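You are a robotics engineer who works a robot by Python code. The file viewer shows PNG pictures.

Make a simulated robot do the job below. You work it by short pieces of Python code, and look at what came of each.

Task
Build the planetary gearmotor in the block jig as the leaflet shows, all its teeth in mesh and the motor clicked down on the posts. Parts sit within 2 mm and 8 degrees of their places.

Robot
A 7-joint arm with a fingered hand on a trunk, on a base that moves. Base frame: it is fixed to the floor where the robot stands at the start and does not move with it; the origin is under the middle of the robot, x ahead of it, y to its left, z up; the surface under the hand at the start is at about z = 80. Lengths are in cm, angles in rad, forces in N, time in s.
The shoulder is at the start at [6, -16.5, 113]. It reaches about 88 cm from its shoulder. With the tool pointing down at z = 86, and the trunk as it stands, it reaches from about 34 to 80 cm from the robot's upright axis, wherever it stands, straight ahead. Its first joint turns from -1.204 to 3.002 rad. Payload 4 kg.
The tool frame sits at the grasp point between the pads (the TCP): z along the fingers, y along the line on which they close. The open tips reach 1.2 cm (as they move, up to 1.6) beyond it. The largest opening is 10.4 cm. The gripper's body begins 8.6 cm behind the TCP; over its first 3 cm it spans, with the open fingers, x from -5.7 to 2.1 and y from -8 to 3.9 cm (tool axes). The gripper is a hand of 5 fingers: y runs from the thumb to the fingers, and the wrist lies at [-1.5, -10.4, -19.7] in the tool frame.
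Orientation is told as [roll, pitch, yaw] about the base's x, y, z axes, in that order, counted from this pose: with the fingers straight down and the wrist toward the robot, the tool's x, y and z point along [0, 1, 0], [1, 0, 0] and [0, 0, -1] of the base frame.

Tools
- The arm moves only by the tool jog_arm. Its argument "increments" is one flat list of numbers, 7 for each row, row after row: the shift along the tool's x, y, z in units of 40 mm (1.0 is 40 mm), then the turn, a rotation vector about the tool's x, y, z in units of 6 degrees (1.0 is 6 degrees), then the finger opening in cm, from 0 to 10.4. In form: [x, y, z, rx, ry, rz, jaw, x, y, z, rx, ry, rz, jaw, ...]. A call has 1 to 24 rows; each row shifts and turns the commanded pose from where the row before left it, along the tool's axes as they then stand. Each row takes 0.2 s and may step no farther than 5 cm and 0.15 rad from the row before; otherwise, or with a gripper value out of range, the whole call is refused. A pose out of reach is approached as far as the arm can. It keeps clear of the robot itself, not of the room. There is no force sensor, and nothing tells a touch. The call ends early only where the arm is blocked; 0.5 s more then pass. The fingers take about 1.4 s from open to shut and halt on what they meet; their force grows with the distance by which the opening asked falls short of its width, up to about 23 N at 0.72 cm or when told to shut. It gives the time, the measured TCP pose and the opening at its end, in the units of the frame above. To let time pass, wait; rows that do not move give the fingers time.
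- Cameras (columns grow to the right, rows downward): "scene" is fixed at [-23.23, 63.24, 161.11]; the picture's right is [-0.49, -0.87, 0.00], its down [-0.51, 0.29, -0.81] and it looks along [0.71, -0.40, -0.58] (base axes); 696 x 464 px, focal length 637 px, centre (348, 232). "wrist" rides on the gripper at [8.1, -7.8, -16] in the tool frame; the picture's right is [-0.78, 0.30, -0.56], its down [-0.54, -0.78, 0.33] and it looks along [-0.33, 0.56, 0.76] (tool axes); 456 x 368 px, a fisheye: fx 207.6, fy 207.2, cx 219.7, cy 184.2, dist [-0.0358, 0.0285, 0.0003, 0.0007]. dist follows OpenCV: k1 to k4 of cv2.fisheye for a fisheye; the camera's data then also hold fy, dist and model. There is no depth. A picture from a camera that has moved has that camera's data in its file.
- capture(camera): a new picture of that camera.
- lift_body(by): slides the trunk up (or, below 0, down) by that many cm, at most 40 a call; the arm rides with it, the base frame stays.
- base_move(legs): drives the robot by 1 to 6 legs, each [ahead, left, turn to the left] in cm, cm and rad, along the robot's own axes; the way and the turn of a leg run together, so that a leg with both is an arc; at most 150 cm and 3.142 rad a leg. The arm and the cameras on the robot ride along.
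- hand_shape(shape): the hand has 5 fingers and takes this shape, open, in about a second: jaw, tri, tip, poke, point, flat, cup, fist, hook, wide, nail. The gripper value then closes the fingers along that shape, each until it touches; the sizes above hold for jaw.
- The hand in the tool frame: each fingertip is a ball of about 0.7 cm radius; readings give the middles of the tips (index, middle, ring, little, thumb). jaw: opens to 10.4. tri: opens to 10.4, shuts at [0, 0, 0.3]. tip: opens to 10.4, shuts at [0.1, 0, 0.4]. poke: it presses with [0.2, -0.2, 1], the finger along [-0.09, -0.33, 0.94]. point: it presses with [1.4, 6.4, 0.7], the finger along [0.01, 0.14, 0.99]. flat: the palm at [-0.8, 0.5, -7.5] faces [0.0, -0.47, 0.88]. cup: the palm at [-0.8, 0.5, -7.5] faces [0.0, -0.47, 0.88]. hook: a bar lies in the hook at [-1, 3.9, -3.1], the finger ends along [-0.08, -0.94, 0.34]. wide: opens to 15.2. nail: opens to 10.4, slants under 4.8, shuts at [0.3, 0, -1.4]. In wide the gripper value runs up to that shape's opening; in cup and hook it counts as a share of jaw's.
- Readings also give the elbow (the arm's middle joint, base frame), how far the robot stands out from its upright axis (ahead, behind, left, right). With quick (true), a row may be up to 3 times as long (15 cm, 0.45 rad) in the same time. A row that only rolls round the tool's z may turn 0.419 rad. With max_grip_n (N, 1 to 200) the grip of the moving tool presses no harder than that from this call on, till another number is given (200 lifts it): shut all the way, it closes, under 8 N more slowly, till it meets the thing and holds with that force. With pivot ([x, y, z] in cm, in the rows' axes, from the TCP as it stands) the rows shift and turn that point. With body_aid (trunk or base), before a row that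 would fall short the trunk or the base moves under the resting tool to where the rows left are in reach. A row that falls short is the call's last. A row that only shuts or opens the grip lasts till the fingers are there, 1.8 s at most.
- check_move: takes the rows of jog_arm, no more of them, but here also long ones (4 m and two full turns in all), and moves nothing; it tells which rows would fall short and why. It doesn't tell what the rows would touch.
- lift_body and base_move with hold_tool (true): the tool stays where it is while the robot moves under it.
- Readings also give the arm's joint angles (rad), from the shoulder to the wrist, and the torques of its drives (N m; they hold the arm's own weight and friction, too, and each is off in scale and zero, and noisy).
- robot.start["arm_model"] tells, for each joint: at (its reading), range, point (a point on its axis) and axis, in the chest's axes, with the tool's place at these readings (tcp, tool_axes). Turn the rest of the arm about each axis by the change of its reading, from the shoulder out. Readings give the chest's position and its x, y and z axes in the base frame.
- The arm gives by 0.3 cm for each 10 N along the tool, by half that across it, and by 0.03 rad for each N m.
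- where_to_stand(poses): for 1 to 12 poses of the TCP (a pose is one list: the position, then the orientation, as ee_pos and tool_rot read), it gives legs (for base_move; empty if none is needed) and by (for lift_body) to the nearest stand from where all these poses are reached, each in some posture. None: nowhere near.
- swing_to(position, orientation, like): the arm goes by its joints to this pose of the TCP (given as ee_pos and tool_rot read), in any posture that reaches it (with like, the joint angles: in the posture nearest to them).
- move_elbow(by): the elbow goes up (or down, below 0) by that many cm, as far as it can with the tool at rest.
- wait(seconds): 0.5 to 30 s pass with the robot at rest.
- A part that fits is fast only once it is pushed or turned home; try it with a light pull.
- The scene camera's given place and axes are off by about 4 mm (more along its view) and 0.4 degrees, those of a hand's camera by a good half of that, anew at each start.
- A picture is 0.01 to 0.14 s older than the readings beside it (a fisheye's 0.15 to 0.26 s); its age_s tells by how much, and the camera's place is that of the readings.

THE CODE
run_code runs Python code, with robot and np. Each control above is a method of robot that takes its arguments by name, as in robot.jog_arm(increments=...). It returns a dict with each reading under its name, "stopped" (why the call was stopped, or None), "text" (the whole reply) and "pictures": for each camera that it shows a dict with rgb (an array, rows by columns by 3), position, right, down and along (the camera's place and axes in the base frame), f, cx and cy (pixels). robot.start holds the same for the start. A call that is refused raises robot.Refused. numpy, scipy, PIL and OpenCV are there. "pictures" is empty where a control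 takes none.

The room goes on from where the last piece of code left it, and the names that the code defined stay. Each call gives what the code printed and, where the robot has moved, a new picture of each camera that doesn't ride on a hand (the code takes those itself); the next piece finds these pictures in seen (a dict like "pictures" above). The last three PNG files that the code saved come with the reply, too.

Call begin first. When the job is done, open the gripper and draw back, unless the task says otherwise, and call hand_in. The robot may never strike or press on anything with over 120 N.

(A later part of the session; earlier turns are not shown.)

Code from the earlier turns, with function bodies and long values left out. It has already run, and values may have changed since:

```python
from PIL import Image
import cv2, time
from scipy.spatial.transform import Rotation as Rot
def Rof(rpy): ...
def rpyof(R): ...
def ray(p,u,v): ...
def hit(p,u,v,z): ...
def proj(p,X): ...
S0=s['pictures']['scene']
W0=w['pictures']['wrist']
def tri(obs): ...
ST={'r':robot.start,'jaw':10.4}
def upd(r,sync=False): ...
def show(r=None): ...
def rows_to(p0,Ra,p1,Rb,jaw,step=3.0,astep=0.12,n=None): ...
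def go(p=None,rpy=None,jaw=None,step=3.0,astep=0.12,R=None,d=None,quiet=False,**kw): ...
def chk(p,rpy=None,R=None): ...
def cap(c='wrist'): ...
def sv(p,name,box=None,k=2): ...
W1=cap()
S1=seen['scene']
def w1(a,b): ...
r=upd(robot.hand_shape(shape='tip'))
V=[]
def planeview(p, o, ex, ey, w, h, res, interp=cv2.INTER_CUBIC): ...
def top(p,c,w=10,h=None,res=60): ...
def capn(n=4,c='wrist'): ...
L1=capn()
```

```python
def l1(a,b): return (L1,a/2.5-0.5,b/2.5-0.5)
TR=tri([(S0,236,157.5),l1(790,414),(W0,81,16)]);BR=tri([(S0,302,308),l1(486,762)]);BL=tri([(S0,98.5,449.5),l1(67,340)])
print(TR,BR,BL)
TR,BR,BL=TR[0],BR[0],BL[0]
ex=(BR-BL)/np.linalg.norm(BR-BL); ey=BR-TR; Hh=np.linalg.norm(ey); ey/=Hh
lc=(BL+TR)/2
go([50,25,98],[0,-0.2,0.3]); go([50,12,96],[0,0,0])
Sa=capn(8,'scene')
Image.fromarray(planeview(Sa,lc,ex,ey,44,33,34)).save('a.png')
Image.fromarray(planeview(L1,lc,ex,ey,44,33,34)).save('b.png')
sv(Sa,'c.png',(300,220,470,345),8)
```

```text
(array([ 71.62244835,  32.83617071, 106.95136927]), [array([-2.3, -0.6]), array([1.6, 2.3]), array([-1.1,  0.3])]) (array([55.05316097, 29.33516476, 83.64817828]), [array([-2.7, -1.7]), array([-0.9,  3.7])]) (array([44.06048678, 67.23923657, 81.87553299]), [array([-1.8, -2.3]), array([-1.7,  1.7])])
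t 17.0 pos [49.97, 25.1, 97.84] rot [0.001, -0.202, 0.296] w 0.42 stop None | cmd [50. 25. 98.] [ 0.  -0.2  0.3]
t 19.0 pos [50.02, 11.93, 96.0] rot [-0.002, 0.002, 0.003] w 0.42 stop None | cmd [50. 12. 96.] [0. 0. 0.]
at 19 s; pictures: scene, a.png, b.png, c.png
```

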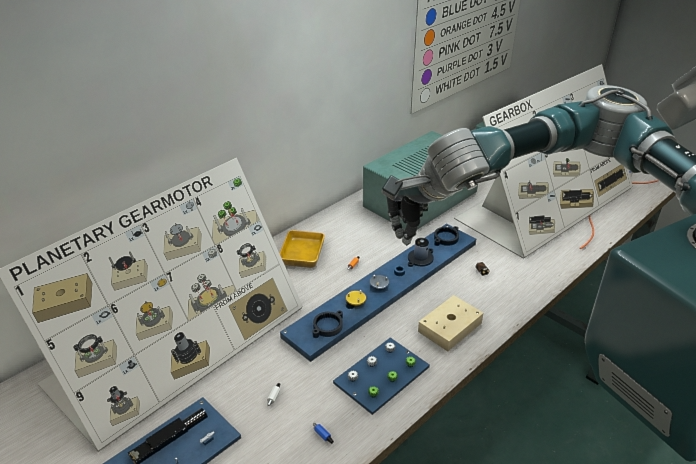

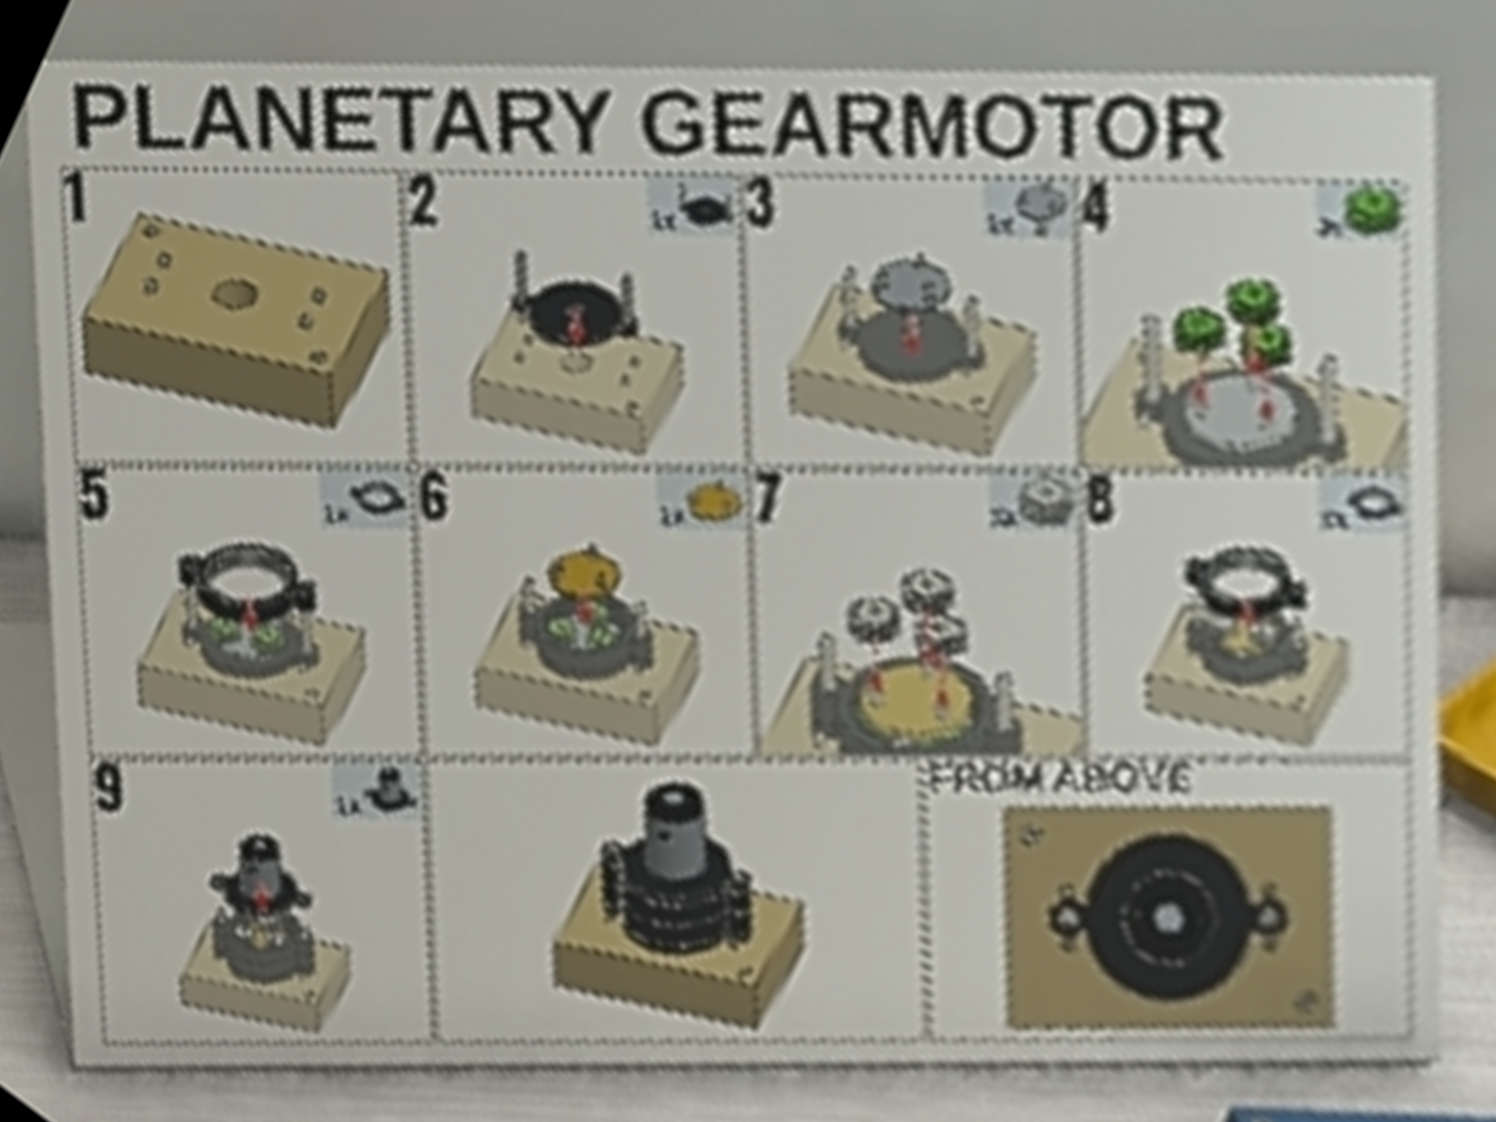

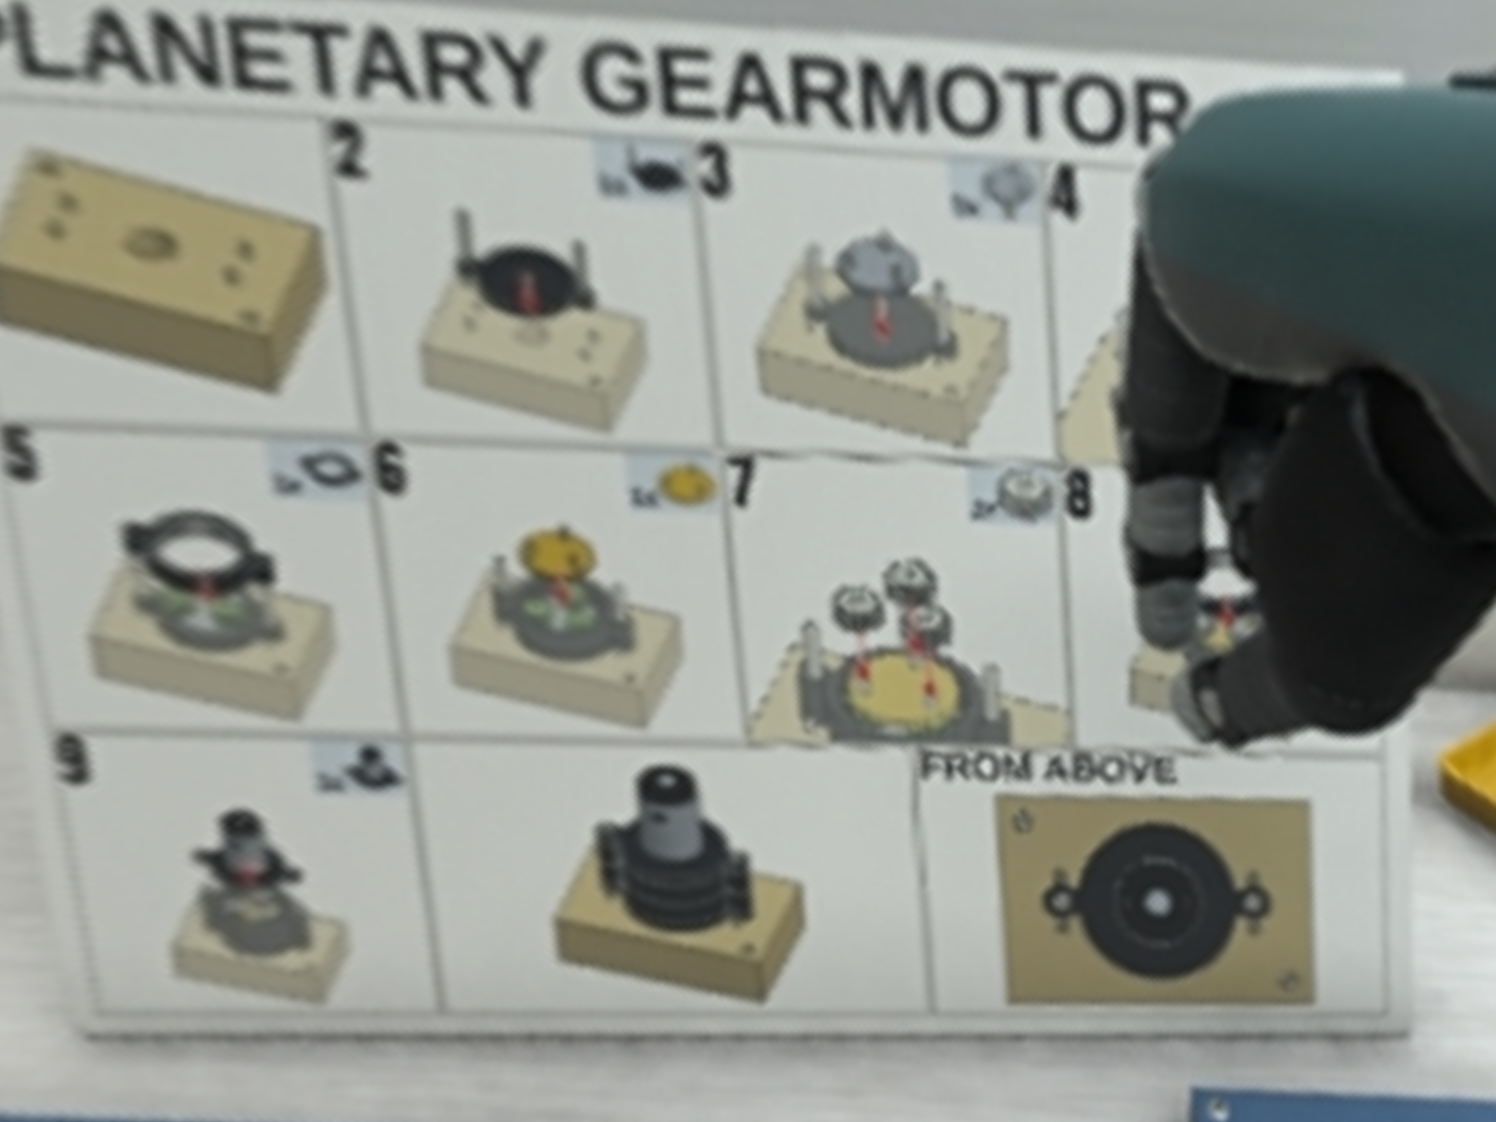

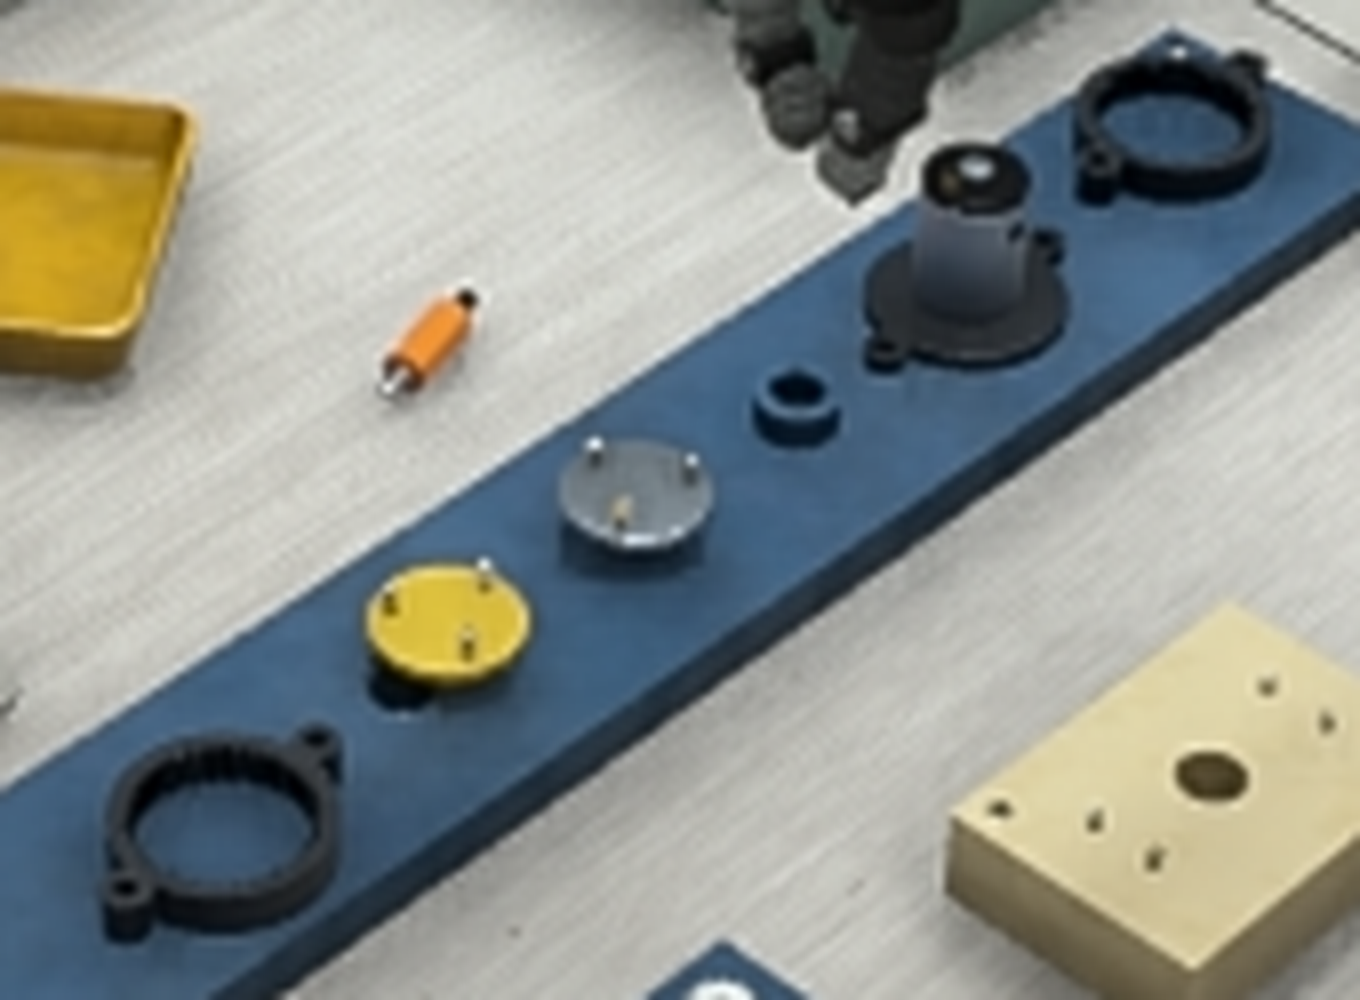

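```python
V=[]
poses=[([46,10,92],[0,0,0]),([42,6,90],[0,0,0]),([42,14,90],[0,0,0]),([46,4,92],[0,0,-0.5]),([44,12,92],[0,0,-0.7]),([44,10,92],[0.3,0,-0.3]),([46,12,92],[-0.3,0,0]),
 ([46,14,92],[0,0.3,0.3]),([46,14,92],[0,-0.3,0.3]),([46,16,92],[0,0,0.7]),([44,18,92],[0,0,1.2]),([50,18,93],[0,0,0.8]),([56,12,94],[0,0,0.4]),([56,2,94],[0,0,0.2]),([54,-4,96],[0,0,0]),([46,8,100],[0,0,0.3])]
for p,o in poses:
    r=go(p,o,quiet=True)
    if r['stopped']: break
    upd(robot.wait(seconds=0.5))
    V.append(capn(3)); show()
def sheet(ims,name,cols):
    h,w=ims[0].shape[:2]; rows=-(-len(ims)//cols)
    o=np.zeros((rows*h,cols*w,3),np.uint8)
    for i,a in enumerate(ims): o[i//cols*h:i//cols*h+h,i%cols*w:i%cols*w+w]=a
    Image.fromarray(o).save(name)
sheet([v['rgb'] for v in V],'a.png',4)
for v in V[:4]:
    print(np.round(v['R'].T@(v['position']-v['ee']),3),np.round(v['R'].T@v['along'],4),np.round(v['R'].T@v['right'],4))
```

```text
t 20.4 pos [45.9, 9.88, 91.93] rot [-0.001, 0.0, 0.0] w 0.42 stop None | cmd [46. 10. 92.] [0. 0. 0.]
t 21.8 pos [41.77, 5.73, 90.0] rot [-0.001, 0.0, 0.0] w 0.42 stop None | cmd [42.  6. 90.] [0. 0. 0.]
t 23.4 pos [41.8, 14.05, 90.03] rot [0.001, -0.002, 0.001] w 0.42 stop None | cmd [42. 14. 90.] [0. 0. 0.]
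t 25.4 pos [46.09, 3.98, 91.67] rot [-0.002, 0.0, -0.498] w 0.42 stop None | cmd [46.  4. 92.] [ 0.   0.  -0.5]
t 27.0 pos [43.95, 11.95, 91.93] rot [-0.001, -0.002, -0.699] w 0.42 stop None | cmd [44. 12. 92.] [ 0.   0.  -0.7]
t 28.9 pos [43.85, 10.0, 92.0] rot [0.297, -0.002, -0.299] w 0.42 stop None | cmd [44. 10. 92.] [ 0.3  0.  -0.3]
t 31.3 pos [46.0, 12.17, 91.88] rot [-0.301, 0.001, -0.002] w 0.42 stop None | cmd [46. 12. 92.] [-0.3  0.   0. ]
t 33.3 pos [45.97, 14.11, 91.85] rot [-0.006, 0.292, 0.3] w 0.42 stop None | cmd [46. 14. 92.] [0.  0.3 0.3]
t 35.2 pos [46.03, 13.93, 91.95] rot [-0.001, -0.298, 0.3] w 0.42 stop None | cmd [46. 14. 92.] [-0.  -0.3  0.3]
t 37.2 pos [46.06, 15.93, 91.94] rot [-0.001, -0.001, 0.695] w 0.42 stop None | cmd [46. 16. 92.] [0.  0.  0.7]
t 39.0 pos [43.95, 18.02, 92.06] rot [0.001, 0.003, 1.202] w 0.42 stop None | cmd [44. 18. 92.] [0.  0.  1.2]
t 41.5 pos [49.82, 18.02, 92.93] rot [-0.005, 0.002, 0.8] w 0.42 stop None | cmd [50. 18. 93.] [0.  0.  0.8]
t 43.2 pos [56.02, 12.07, 93.93] rot [0.0, 0.001, 0.402] w 0.42 stop None | cmd [56. 12. 94.] [0.  0.  0.4]
t 45.9 pos [55.95, 1.92, 93.85] rot [-0.004, -0.004, 0.202] w 0.42 stop None | cmd [56.  2. 94.] [0.  0.  0.2]
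t 47.5 pos [53.84, -4.04, 96.0] rot [-0.004, 0.001, 0.001] w 0.42 stop None | cmd [54. -4. 96.] [0. 0. 0.]
t 49.5 pos [45.89, 8.13, 99.84] rot [-0.002, 0.0, 0.302] w 0.42 stop None | cmd [ 46.   8. 100.] [0.  0.  0.3]
[  8.164  -7.69  -16.108] [-0.3342  0.5557  0.7613] [-0.7759  0.2964 -0.5568]
[  8.214  -7.61  -16.228] [-0.3343  0.5566  0.7606] [-0.7771  0.294  -0.5566]
[  8.224  -7.57  -16.117] [-0.337   0.5544  0.761 ] [-0.7754  0.2949 -0.5583]
[  8.121  -7.928 -16.336] [-0.3335  0.5548  0.7621] [-0.777   0.2962 -0.5555]
at 50 s; pictures: scene, a.png
```

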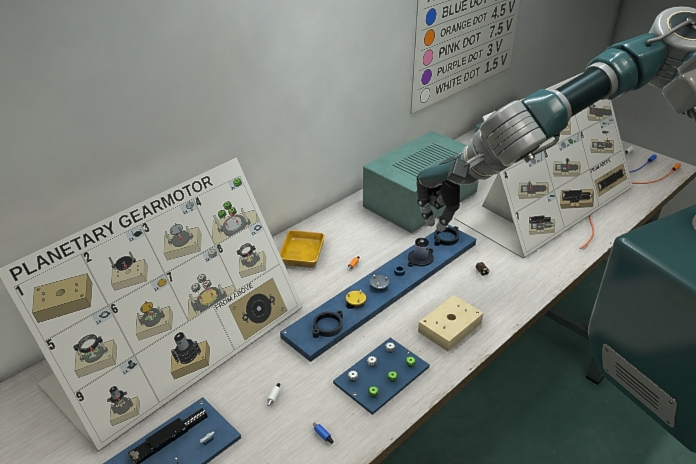

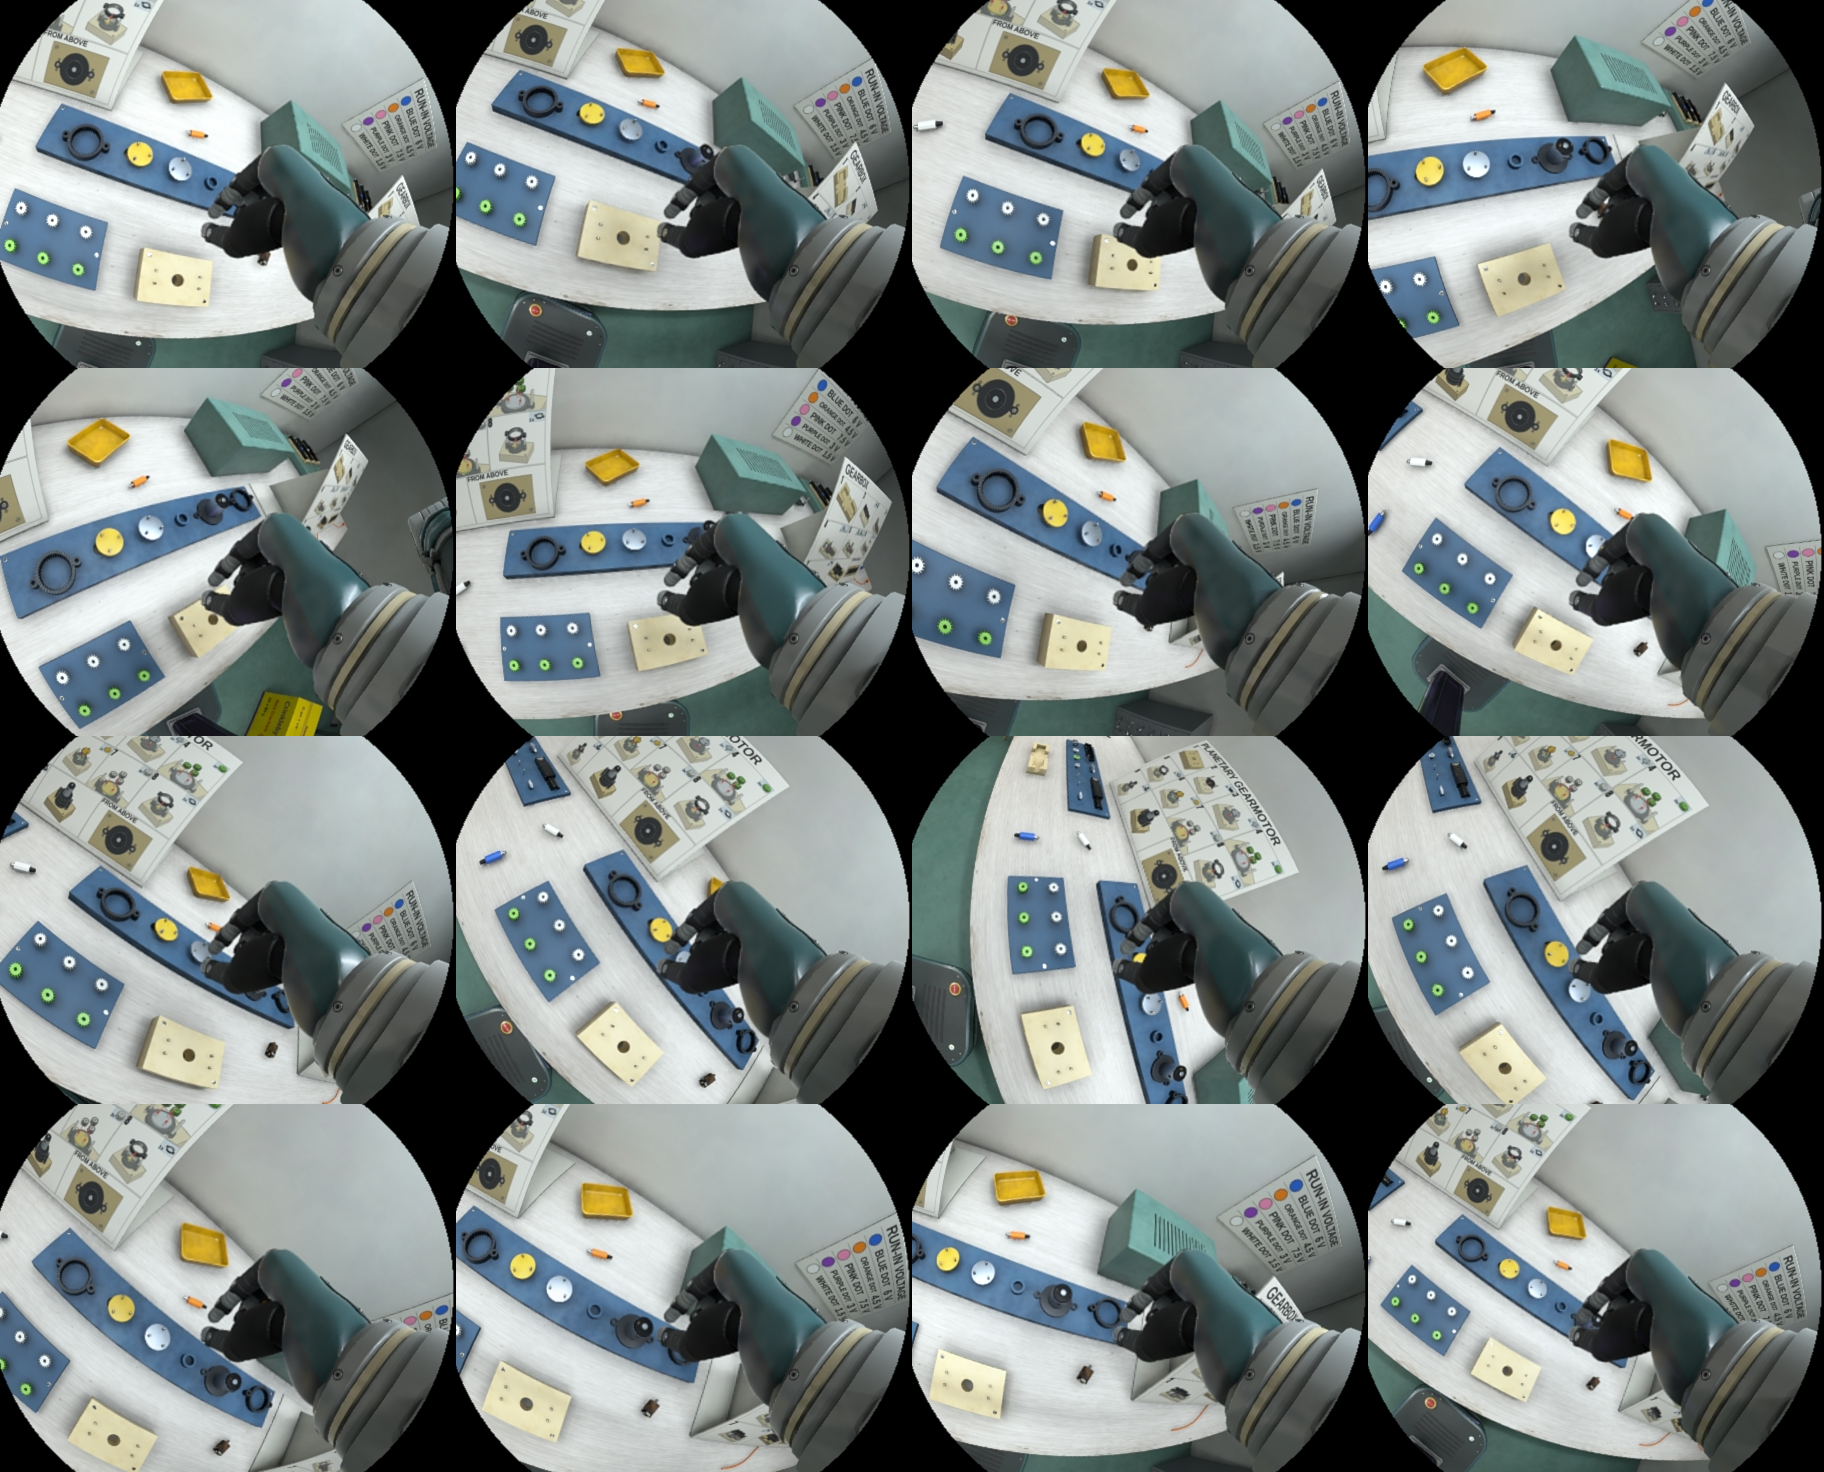

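```python
v0=V[0];v9=V[9]
LM={}
for n,a,b in [('w1',(21.5,207),(543-456,897-736)),('w2',(53,220),(559-456,924-736)),('w3',(86,231),(578-456,955-736)),('g1',(9.5,245),(513-456,913-736)),('g2',(42,258),(529-456,943-736)),('g3',(78,269),(550-456,974-736)),('jig',(176.5,280.5),(622-456,1047-736)),('yel',(139,153),(661-456,929-736))]:
    X,e=tri([(v0,*a),(v9,*b)]);LM[n]=X;print(n,X.round(2),e)
ims=[]
for n in LM:
    for v in V: ims.append(top(v,LM[n],3,res=36))
sheet(ims,'a.png',16)
Image.fromarray(top(V[13],[50,12,82.5],44,36,32)).save('b.png')
```

```text
w1 [38.15 30.4  79.51] [array([-0.6, -0.3]), array([0.3, 0.6])]
w2 [39.27 25.3  80.85] [array([-1.5, -0.4]), array([0.9, 1.3])]
w3 [40.74 20.92 78.94] [array([-0.6, -0.2]), array([0.4, 0.5])]
g1 [33.26 28.83 80.32] [array([-0.8, -0.3]), array([0.4, 0.7])]
g2 [34.49 24.14 80.72] [array([-0.8, -0.2]), array([0.5, 0.8])]
g3 [35.87 19.49 81.43] [array([-1.1, -0.2]), array([0.7, 0.9])]
jig [40.48  6.89 80.42] [array([-0.5, -0.1]), array([0.4, 0.4])]
yel [54.16 20.22 81.11] [array([-0.4, -0.1]), array([0.3, 0.3])]
at 50 s; pictures: a.png, b.png
```

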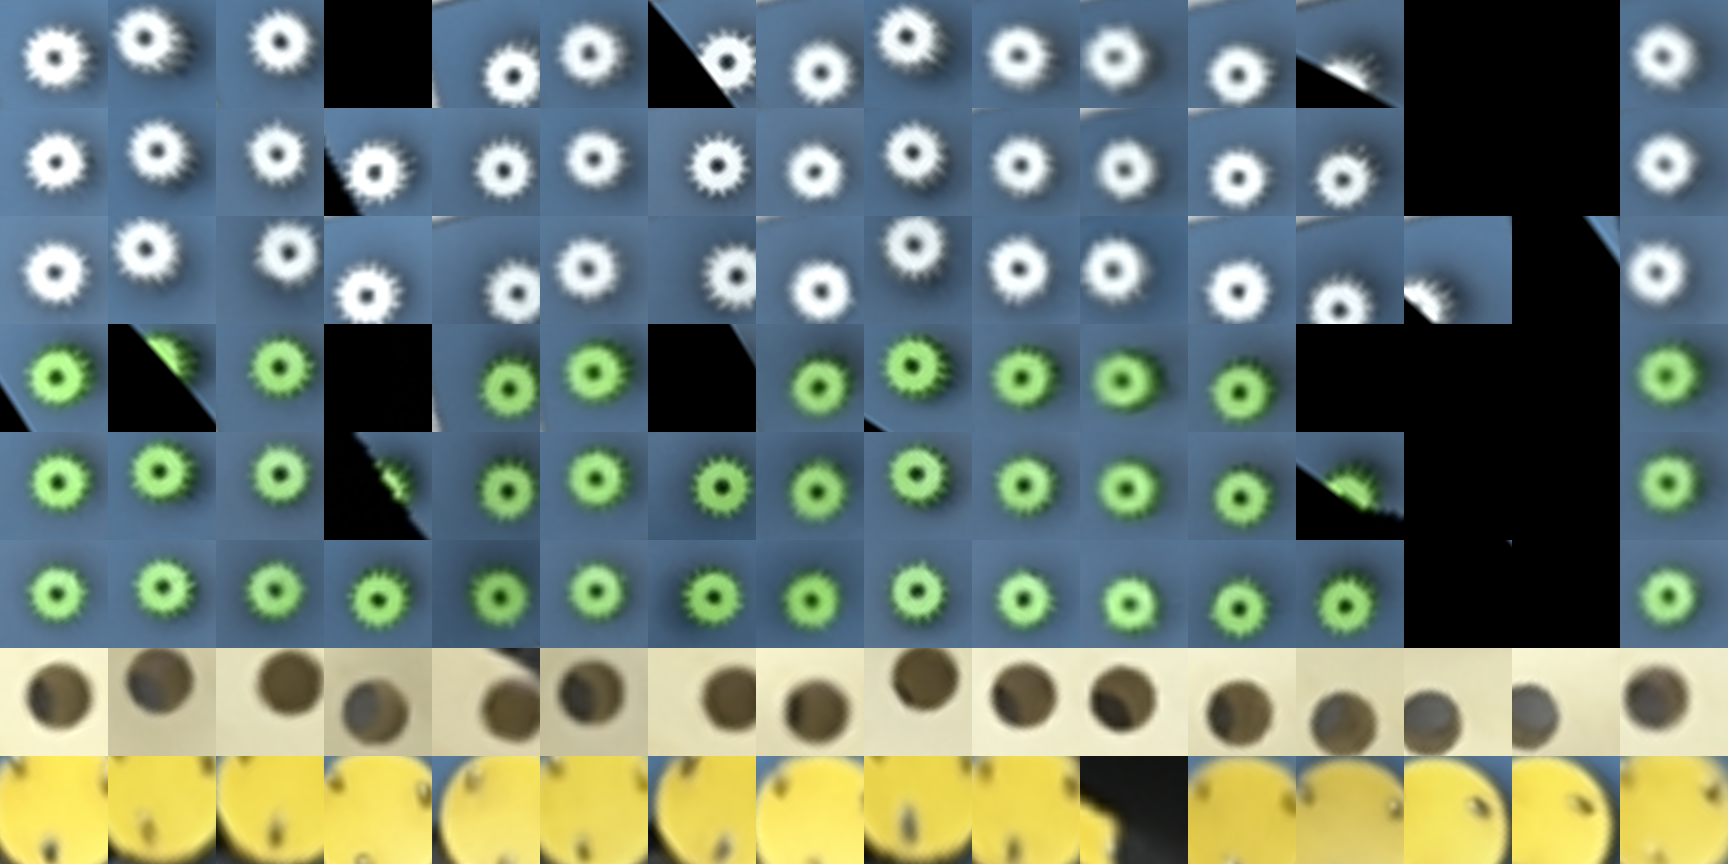

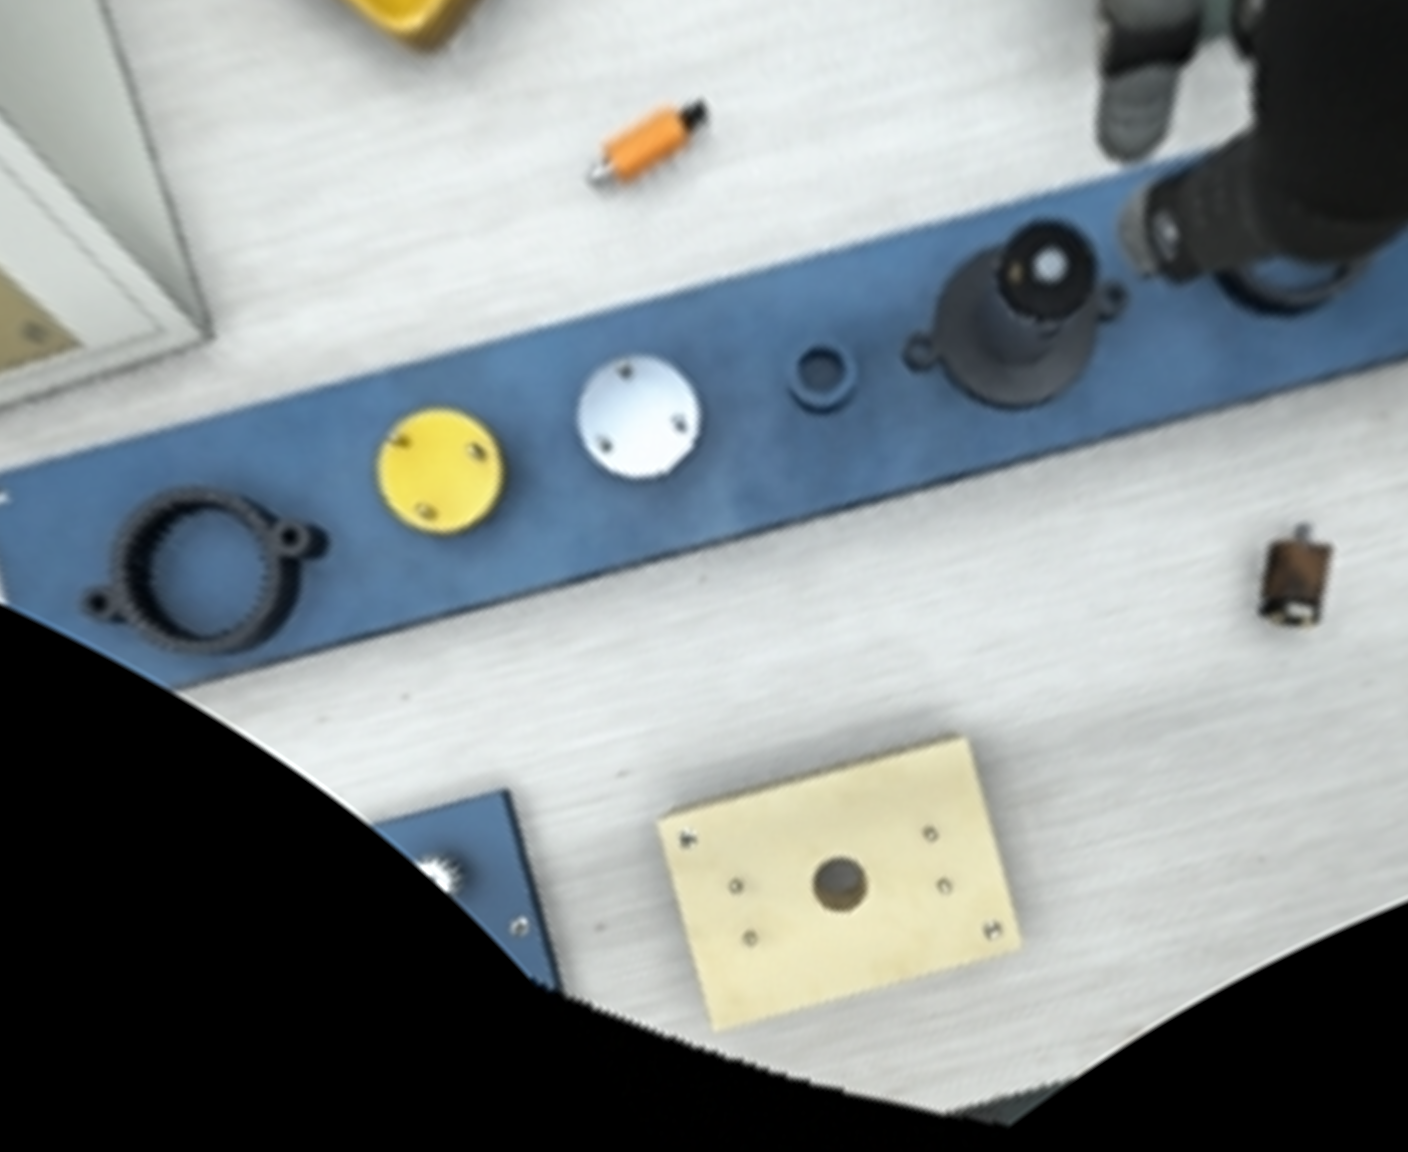

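```python
from scipy.optimize import least_squares
RES=40
def tmpl(fn,size):
    n=int(size*RES); xs=(np.arange(n*4)+0.5)/RES/4-size/2
    rr=np.hypot(xs[None],xs[:,None]); t=fn(rr).astype(np.float32)
    t=cv2.resize(t,(n,n),interpolation=cv2.INTER_AREA)
    return cv2.GaussianBlur(t,(0,0),0.09*RES,borderType=cv2.BORDER_REPLICATE)
TM={'gear':(tmpl(lambda r:(r>0.17)&(r<0.72),1.5),lambda a:a[...,1]),
    'hole':(tmpl(lambda r:r>0.83,2.4),lambda a:a[...,0]),
    'yel':(tmpl(lambda r:r<1.92,4.6),lambda a:a[...,0]-a[...,2]),
    'screw':(tmpl(lambda r:r<0.25,1.2),lambda a:a[...,0])}
def det(p,X,kind,rng=1.0):
    t,fn=TM[kind]; size=t.shape[0]/RES+2*rng
    uv=proj(p,X); H,Wd=p['rgb'].shape[:2]
    if not(3<uv[0]<Wd-3 and 3<uv[1]<H-3): return None
    a=top(p,X,size,res=RES).astype(np.float32); g=np.ascontiguousarray(fn(a))
    m=cv2.matchTemplate(g,t,cv2.TM_CCOEFF_NORMED); j,i=np.unravel_index(m.argmax(),m.shape)
    if not(0<i<m.shape[1]-1 and 0<j<m.shape[0]-1): return None
    if (a[j:j+t.shape[0],i:i+t.shape[0]].max(-1)<6).mean()>0.01: return None
    di=(m[j,i-1]-m[j,i+1])/(2*(m[j,i-1]-2*m[j,i]+m[j,i+1])); dj=(m[j-1,i]-m[j+1,i])/(2*(m[j-1,i]-2*m[j,i]+m[j+1,i]))
    dx=(i+di+t.shape[1]/2-g.shape[1]/2)/RES; dy=(j+dj+t.shape[0]/2-g.shape[0]/2)/RES
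    Y=np.array(X)+[-dy,-dx,0]
    return proj(p,Y),m[j,i],Y
KIND={n:'gear' for n in ['w1','w2','w3','g1','g2','g3']};KIND.update(jig='hole',yel='yel')
LM={'w1':[37.9,29.7,81.9],'w2':[39.2,25.1,81.9],'w3':[40.4,20.5,81.9],'g1':[33.3,28.4,81.9],'g2':[34.5,23.9,81.9],'g3':[35.8,19.4,81.9],'jig':[40.3,7.6,82.6],'yel':[53.1,20,82.6]}
LM={k:np.array(v) for k,v in LM.items()}
def camR(p): return np.array([p['right'],p['down'],p['along']]).T
def orth(M):
    u,s_,vt=np.linalg.svd(M); return u@vt
def adj(p,x):
    # x: shift (cm) and rotvec in the camera's own axes
    C=orth(camR(p)); q=dict(p); q['position']=p['position']+C@x[:3]; C=C@Rot.from_rotvec(x[3:6]).as_matrix()
    q['right'],q['down'],q['along']=C.T; return q
CW=np.zeros(6);CS=np.zeros(6);PV=np.zeros((len(V),6))
for it in range(3):
    obs=[]
    for vi,v in enumerate(V+[Sa]):
        p=adj(adj(v,CW),PV[vi]) if vi<len(V) else adj(v,CS)
        for n in LM:
            d=det(p,LM[n],KIND[n],1.2 if it==0 else 0.4)
            if d is not None and d[1]>(0.8 if vi<len(V) else 0.6): obs.append((vi,n,d[0]))
    names=list(LM)
    def res(x,sp=0.05,sr=0.002):
        cw=x[:6];cs=x[6:12];L=x[12:12+3*len(names)].reshape(-1,3);pv=x[12+3*len(names):].reshape(-1,6)
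        P=[adj(adj(v,cw),pv[i]) for i,v in enumerate(V)]+[adj(Sa,cs)]
        e=[(proj(P[vi],L[names.index(n)])-uv)/0.2 for vi,n,uv in obs]
        return np.concatenate(e+[cw[:3]/0.25,cw[3:]/0.005,cs[:3]/0.5,cs[3:]/0.007,(pv/[sp,sp,sp,sr,sr,sr]).ravel()])
    x0=np.concatenate([CW,CS,np.array([LM[n] for n in names]).ravel(),PV.ravel()])
    so=least_squares(res,x0,loss='soft_l1',x_scale='jac',max_nfev=15);x=so.x
    CW=x[:6];CS=x[6:12];PV=x[12+3*len(names):].reshape(-1,6)
    for i,n in enumerate(names): LM[n]=x[12+3*i:15+3*i]
    e=so.fun[:2*len(obs)]*0.2
    print(len(obs),'rms',e.std(),'CW',CW.round(4),'CS',CS.round(4),'PV',PV.std(0).round(4))
for n in LM: print(n,LM[n].round(3))
print([(n,(e[2*i:2*i+2]).round(2)) for i,(vi,n,uv) in enumerate(obs) if vi==len(V)])
```

```text
107 rms 0.4360338747819243 CW [ 0.0066  0.0099 -0.0349 -0.0006 -0.0001 -0.0004] CS [-0.0695  0.1611  0.0786 -0.0024 -0.003   0.0025] PV [0.0544 0.0218 0.0486 0.0008 0.0021 0.001 ]
106 rms 0.04956067308001867 CW [ 0.0043  0.0588 -0.084  -0.0021  0.0011 -0.0027] CS [-0.1828  0.1667  0.0058 -0.003  -0.0047  0.001 ] PV [0.044  0.0283 0.039  0.0009 0.0022 0.0007]
113 rms 0.04985735994400826 CW [ 0.0286  0.215  -0.1305  0.      0.0021 -0.0074] CS [-0.3191 -0.1023 -0.4928 -0.0034 -0.0029  0.0024] PV [0.0234 0.0213 0.0283 0.0005 0.0011 0.0006]
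w1 [37.701 29.008 82.235]
w2 [38.887 24.688 82.227]
w3 [40.076 20.363 82.216]
g1 [33.265 27.793 82.237]
g2 [34.453 23.471 82.234]
g3 [35.634 19.143 82.241]
jig [40.179  7.451 82.734]
yel [52.868 19.775 82.817]
[('w1', array([-0.01, -0.05])), ('w2', array([0.03, 0.05])), ('w3', array([-0.  ,  0.09])), ('g1', array([-0.02, -0.05])), ('g2', array([-0.05, -0.02])), ('g3', array([ 0.03, -0.01])), ('jig', array([ 0.14, -0.01])), ('yel', array([-0.11,  0.01]))]
at 50 s; pictures: none, as the robot has not moved
```

```python
vi_=np.array([o[0] for o in obs]); li_=np.array([names.index(o[1]) for o in obs]); uv_=np.array([o[2] for o in obs])
def res(x,sp=0.05,sr=0.002):
    cw=x[:6];cs=x[6:12];L=x[12:12+3*len(names)].reshape(-1,3);pv=x[12+3*len(names):].reshape(-1,6)
    P=[adj(adj(v,cw),pv[i]) for i,v in enumerate(V)]+[adj(Sa,cs)]
    e=np.zeros_like(uv_)
    for i,p in enumerate(P):
        m=vi_==i
        if m.any(): e[m]=(proj(p,L[li_[m]])-uv_[m])/0.07
    return np.concatenate([e.ravel(),cw[:3]/0.25,cw[3:]/0.005,cs[:3]/0.5,cs[3:]/0.007,(pv/[sp,sp,sp,sr,sr,sr]).ravel()])
def GN(f,x,it=6):
    for k in range(it):
        r=f(x);J=np.array([(f(x+1e-5*np.eye(len(x))[i])-r)/1e-5 for i in range(len(x))]).T
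        dx=np.linalg.lstsq(J,-r,rcond=None)[0];x=x+dx
        if np.abs(dx).max()<1e-5:break
    return x,f(x),np.linalg.inv(J.T@J)
for sp,sr in [(0.1,0.003),(0.03,0.001),(0.003,0.0001)]:
    xx,r_,C_=GN(lambda z:res(z,sp,sr),x)
    print(sp,'rms',(r_[:2*len(obs)]*0.07).std().round(3),'CW',xx[:6].round(4),'+-',np.sqrt(np.diag(C_))[:6].round(4),'\n CS',xx[6:12].round(4),'PV',xx[12+3*len(names):].reshape(-1,6).std(0).round(4))
    print(xx[12:12+3*len(names)].reshape(-1,3).round(2).tolist())
A=np.array([v['R'].T@(v['position']-v['ee']) for v in V]);print(A.mean(0),A.std(0))
print(np.array([v['ee']-np.array(pp[0]) for v,pp in zip(V,poses)]).round(2).T)
print(np.array([v['position']-Rof(pp[1])@A.mean(0)-np.array(pp[0]) for v,pp in zip(V,poses)]).round(2).T)
```

```text
0.1 rms 0.039 CW [ 2.370e-02  2.297e-01 -6.230e-02 -2.000e-04  1.700e-03 -6.500e-03] +- [0.0946 0.0756 0.1205 0.002  0.0018 0.0023] 
 CS [-0.3212 -0.3169 -0.3839 -0.0053 -0.0026  0.0035] PV [0.0392 0.0368 0.0456 0.0007 0.0012 0.0008]
[[37.74, 28.98, 82.23], [38.92, 24.66, 82.22], [40.1, 20.35, 82.21], [33.31, 27.77, 82.23], [34.49, 23.45, 82.23], [35.67, 19.13, 82.23], [40.2, 7.46, 82.71], [52.86, 19.75, 82.82]]
0.03 rms 0.044 CW [ 0.0447  0.2072 -0.1565  0.      0.002  -0.0078] +- [0.0434 0.0369 0.0551 0.0012 0.0009 0.0012] 
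 CS [-0.333  -0.3696 -0.724  -0.0054 -0.003   0.002 ] PV [0.0277 0.0252 0.0352 0.0005 0.0009 0.0006]
[[37.69, 29.02, 82.24], [38.88, 24.69, 82.23], [40.07, 20.36, 82.22], [33.25, 27.8, 82.24], [34.44, 23.47, 82.24], [35.62, 19.14, 82.25], [40.18, 7.44, 82.74], [52.87, 19.78, 82.82]]
0.003 rms 0.162 CW [ 2.800e-02  2.140e-01 -1.623e-01  1.000e-04  2.800e-03 -8.200e-03] +- [0.0114 0.0119 0.011  0.0004 0.0004 0.0003] 
 CS [-0.3154 -0.518  -0.6402 -0.0067 -0.003   0.0015] PV [0.0112 0.0118 0.0109 0.0003 0.0005 0.0002]
[[37.69, 28.99, 82.25], [38.87, 24.67, 82.27], [40.06, 20.35, 82.26], [33.25, 27.78, 82.26], [34.44, 23.45, 82.27], [35.62, 19.13, 82.29], [40.17, 7.43, 82.76], [52.86, 19.77, 82.82]]
[  8.1651842   -7.69627797 -16.18051182] [0.06989062 0.10253101 0.11448224]
[[-0.1  -0.23 -0.2   0.09 -0.05 -0.15  0.   -0.03  0.03  0.06 -0.05 -0.18
   0.02 -0.05 -0.16 -0.11]
 [-0.12 -0.27  0.05 -0.02 -0.05  0.    0.17  0.11 -0.07 -0.07  0.02  0.02
   0.07 -0.08 -0.04  0.13]
 [-0.07  0.    0.03 -0.33 -0.07  0.   -0.12 -0.15 -0.05 -0.06  0.06 -0.07
  -0.07 -0.15  0.   -0.16]]
[[-0.09 -0.14 -0.11 -0.14 -0.22 -0.03 -0.   -0.11  0.15  0.11  0.09 -0.18
   0.02 -0.12 -0.19 -0.14]
 [-0.11 -0.21  0.08  0.07  0.19  0.22  0.14  0.09 -0.   -0.03  0.01  0.17
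   0.07 -0.11  0.12  0.11]
 [-0.15  0.04 -0.04 -0.19 -0.21 -0.2  -0.02 -0.15 -0.03 -0.14 -0.02 -0.2
   0.05 -0.01 -0.03 -0.06]]
at 50 s; pictures: none, as the robot has not moved
```

```python
x,r_,C_=GN(lambda z:res(z,0.04,0.001),x)
CW=x[:6].copy();CS=x[6:12].copy();PV=x[12+3*len(names):].reshape(-1,6)
for i,n in enumerate(names): LM[n]=x[12+3*i:15+3*i].copy()
VV=[adj(adj(v,CW),PV[i]) for i,v in enumerate(V)]; SS=adj(Sa,CS)
print(CW,CS,{k:v.round(2).tolist() for k,v in LM.items()})
HM=np.ones((368,456),np.uint8)
cv2.fillPoly(HM,[np.array([(197,225),(205,203),(222,182),(262,142),(295,142),(372,212),(456,218),(456,368),(335,368),(308,305),(282,258),(232,262),(200,243)])],0)
yy,xx_=np.mgrid[:368,:456]; HM[np.hypot(xx_-219.7,yy-184.2)>228]=0
def fuse(views,c,w,res=80,h=None,mask=HM,pw=2):
    acc=0;ws=0
    for p in views:
        a=top(p,c,w,h,res).astype(float)
        m=top(dict(p,rgb=mask.astype(np.float32)),c,w,h,res)>0.99
        wt=m*(20/np.linalg.norm(p['position']-c))**pw
        acc=acc+a*wt[...,None];ws=ws+wt
    return (acc/np.maximum(ws,1e-6)[...,None]).clip(0,255).astype(np.uint8)
def grid(a,c,w,res,h=None,st=1.0,gam=1.0):
    a=(255*(a/255.)**gam).astype(np.uint8).copy();h=h or w
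    for y in np.arange(np.ceil((c[1]-w/2)/st)*st,c[1]+w/2,st):
        u=int(round((c[1]-y+w/2)*res-0.5)); cv2.line(a,(u,0),(u,12),(255,0,0),1); cv2.putText(a,'%g'%round(y,2),(u+2,22),0,0.4,(255,0,0),1)
    for x0 in np.arange(np.ceil((c[0]-h/2)/st)*st,c[0]+h/2,st):
        u=int(round((c[0]-x0+h/2)*res-0.5)); cv2.line(a,(0,u),(12,u),(255,0,0),1); cv2.putText(a,'%g'%round(x0,2),(14,u+4),0,0.4,(255,0,0),1)
    return a
c=np.array([40.2,7.45,82.73]); Image.fromarray(grid(fuse(VV,c,13,80),c,13,80)).save('a.png')
ims=[]
for z in (81.6,82.0,82.4,82.8):
  for c in ([50.3,26.7,z],[57.6,1.6,z],[60,-6.5,z]):
    c=np.array(c); ims.append(grid(fuse(VV,c,9,45),c,9,45,gam=0.6))
sheet(ims,'b.png',3)
ims=[]
for z in (82.4,82.8,83.2,83.6):
    c=np.array([54.4,14,z]); ims.append(grid(fuse(VV,c,18,45,h=9),c,18,45,h=9))
sheet(ims,'c.png',2)
```

```text
[ 4.38658381e-02  2.07100729e-01 -1.40508877e-01 -1.96251500e-04
  1.74625004e-03 -7.76140779e-03] [-0.3372977  -0.37827762 -0.67580125 -0.00558931 -0.00288285  0.0020237 ] {'w1': [37.69, 29.01, 82.23], 'w2': [38.88, 24.69, 82.23], 'w3': [40.07, 20.36, 82.22], 'g1': [33.25, 27.79, 82.24], 'g2': [34.44, 23.47, 82.24], 'g3': [35.62, 19.14, 82.24], 'jig': [40.18, 7.44, 82.74], 'yel': [52.87, 19.77, 82.81]}
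at 50 s; pictures: a.png, b.png, c.png
```

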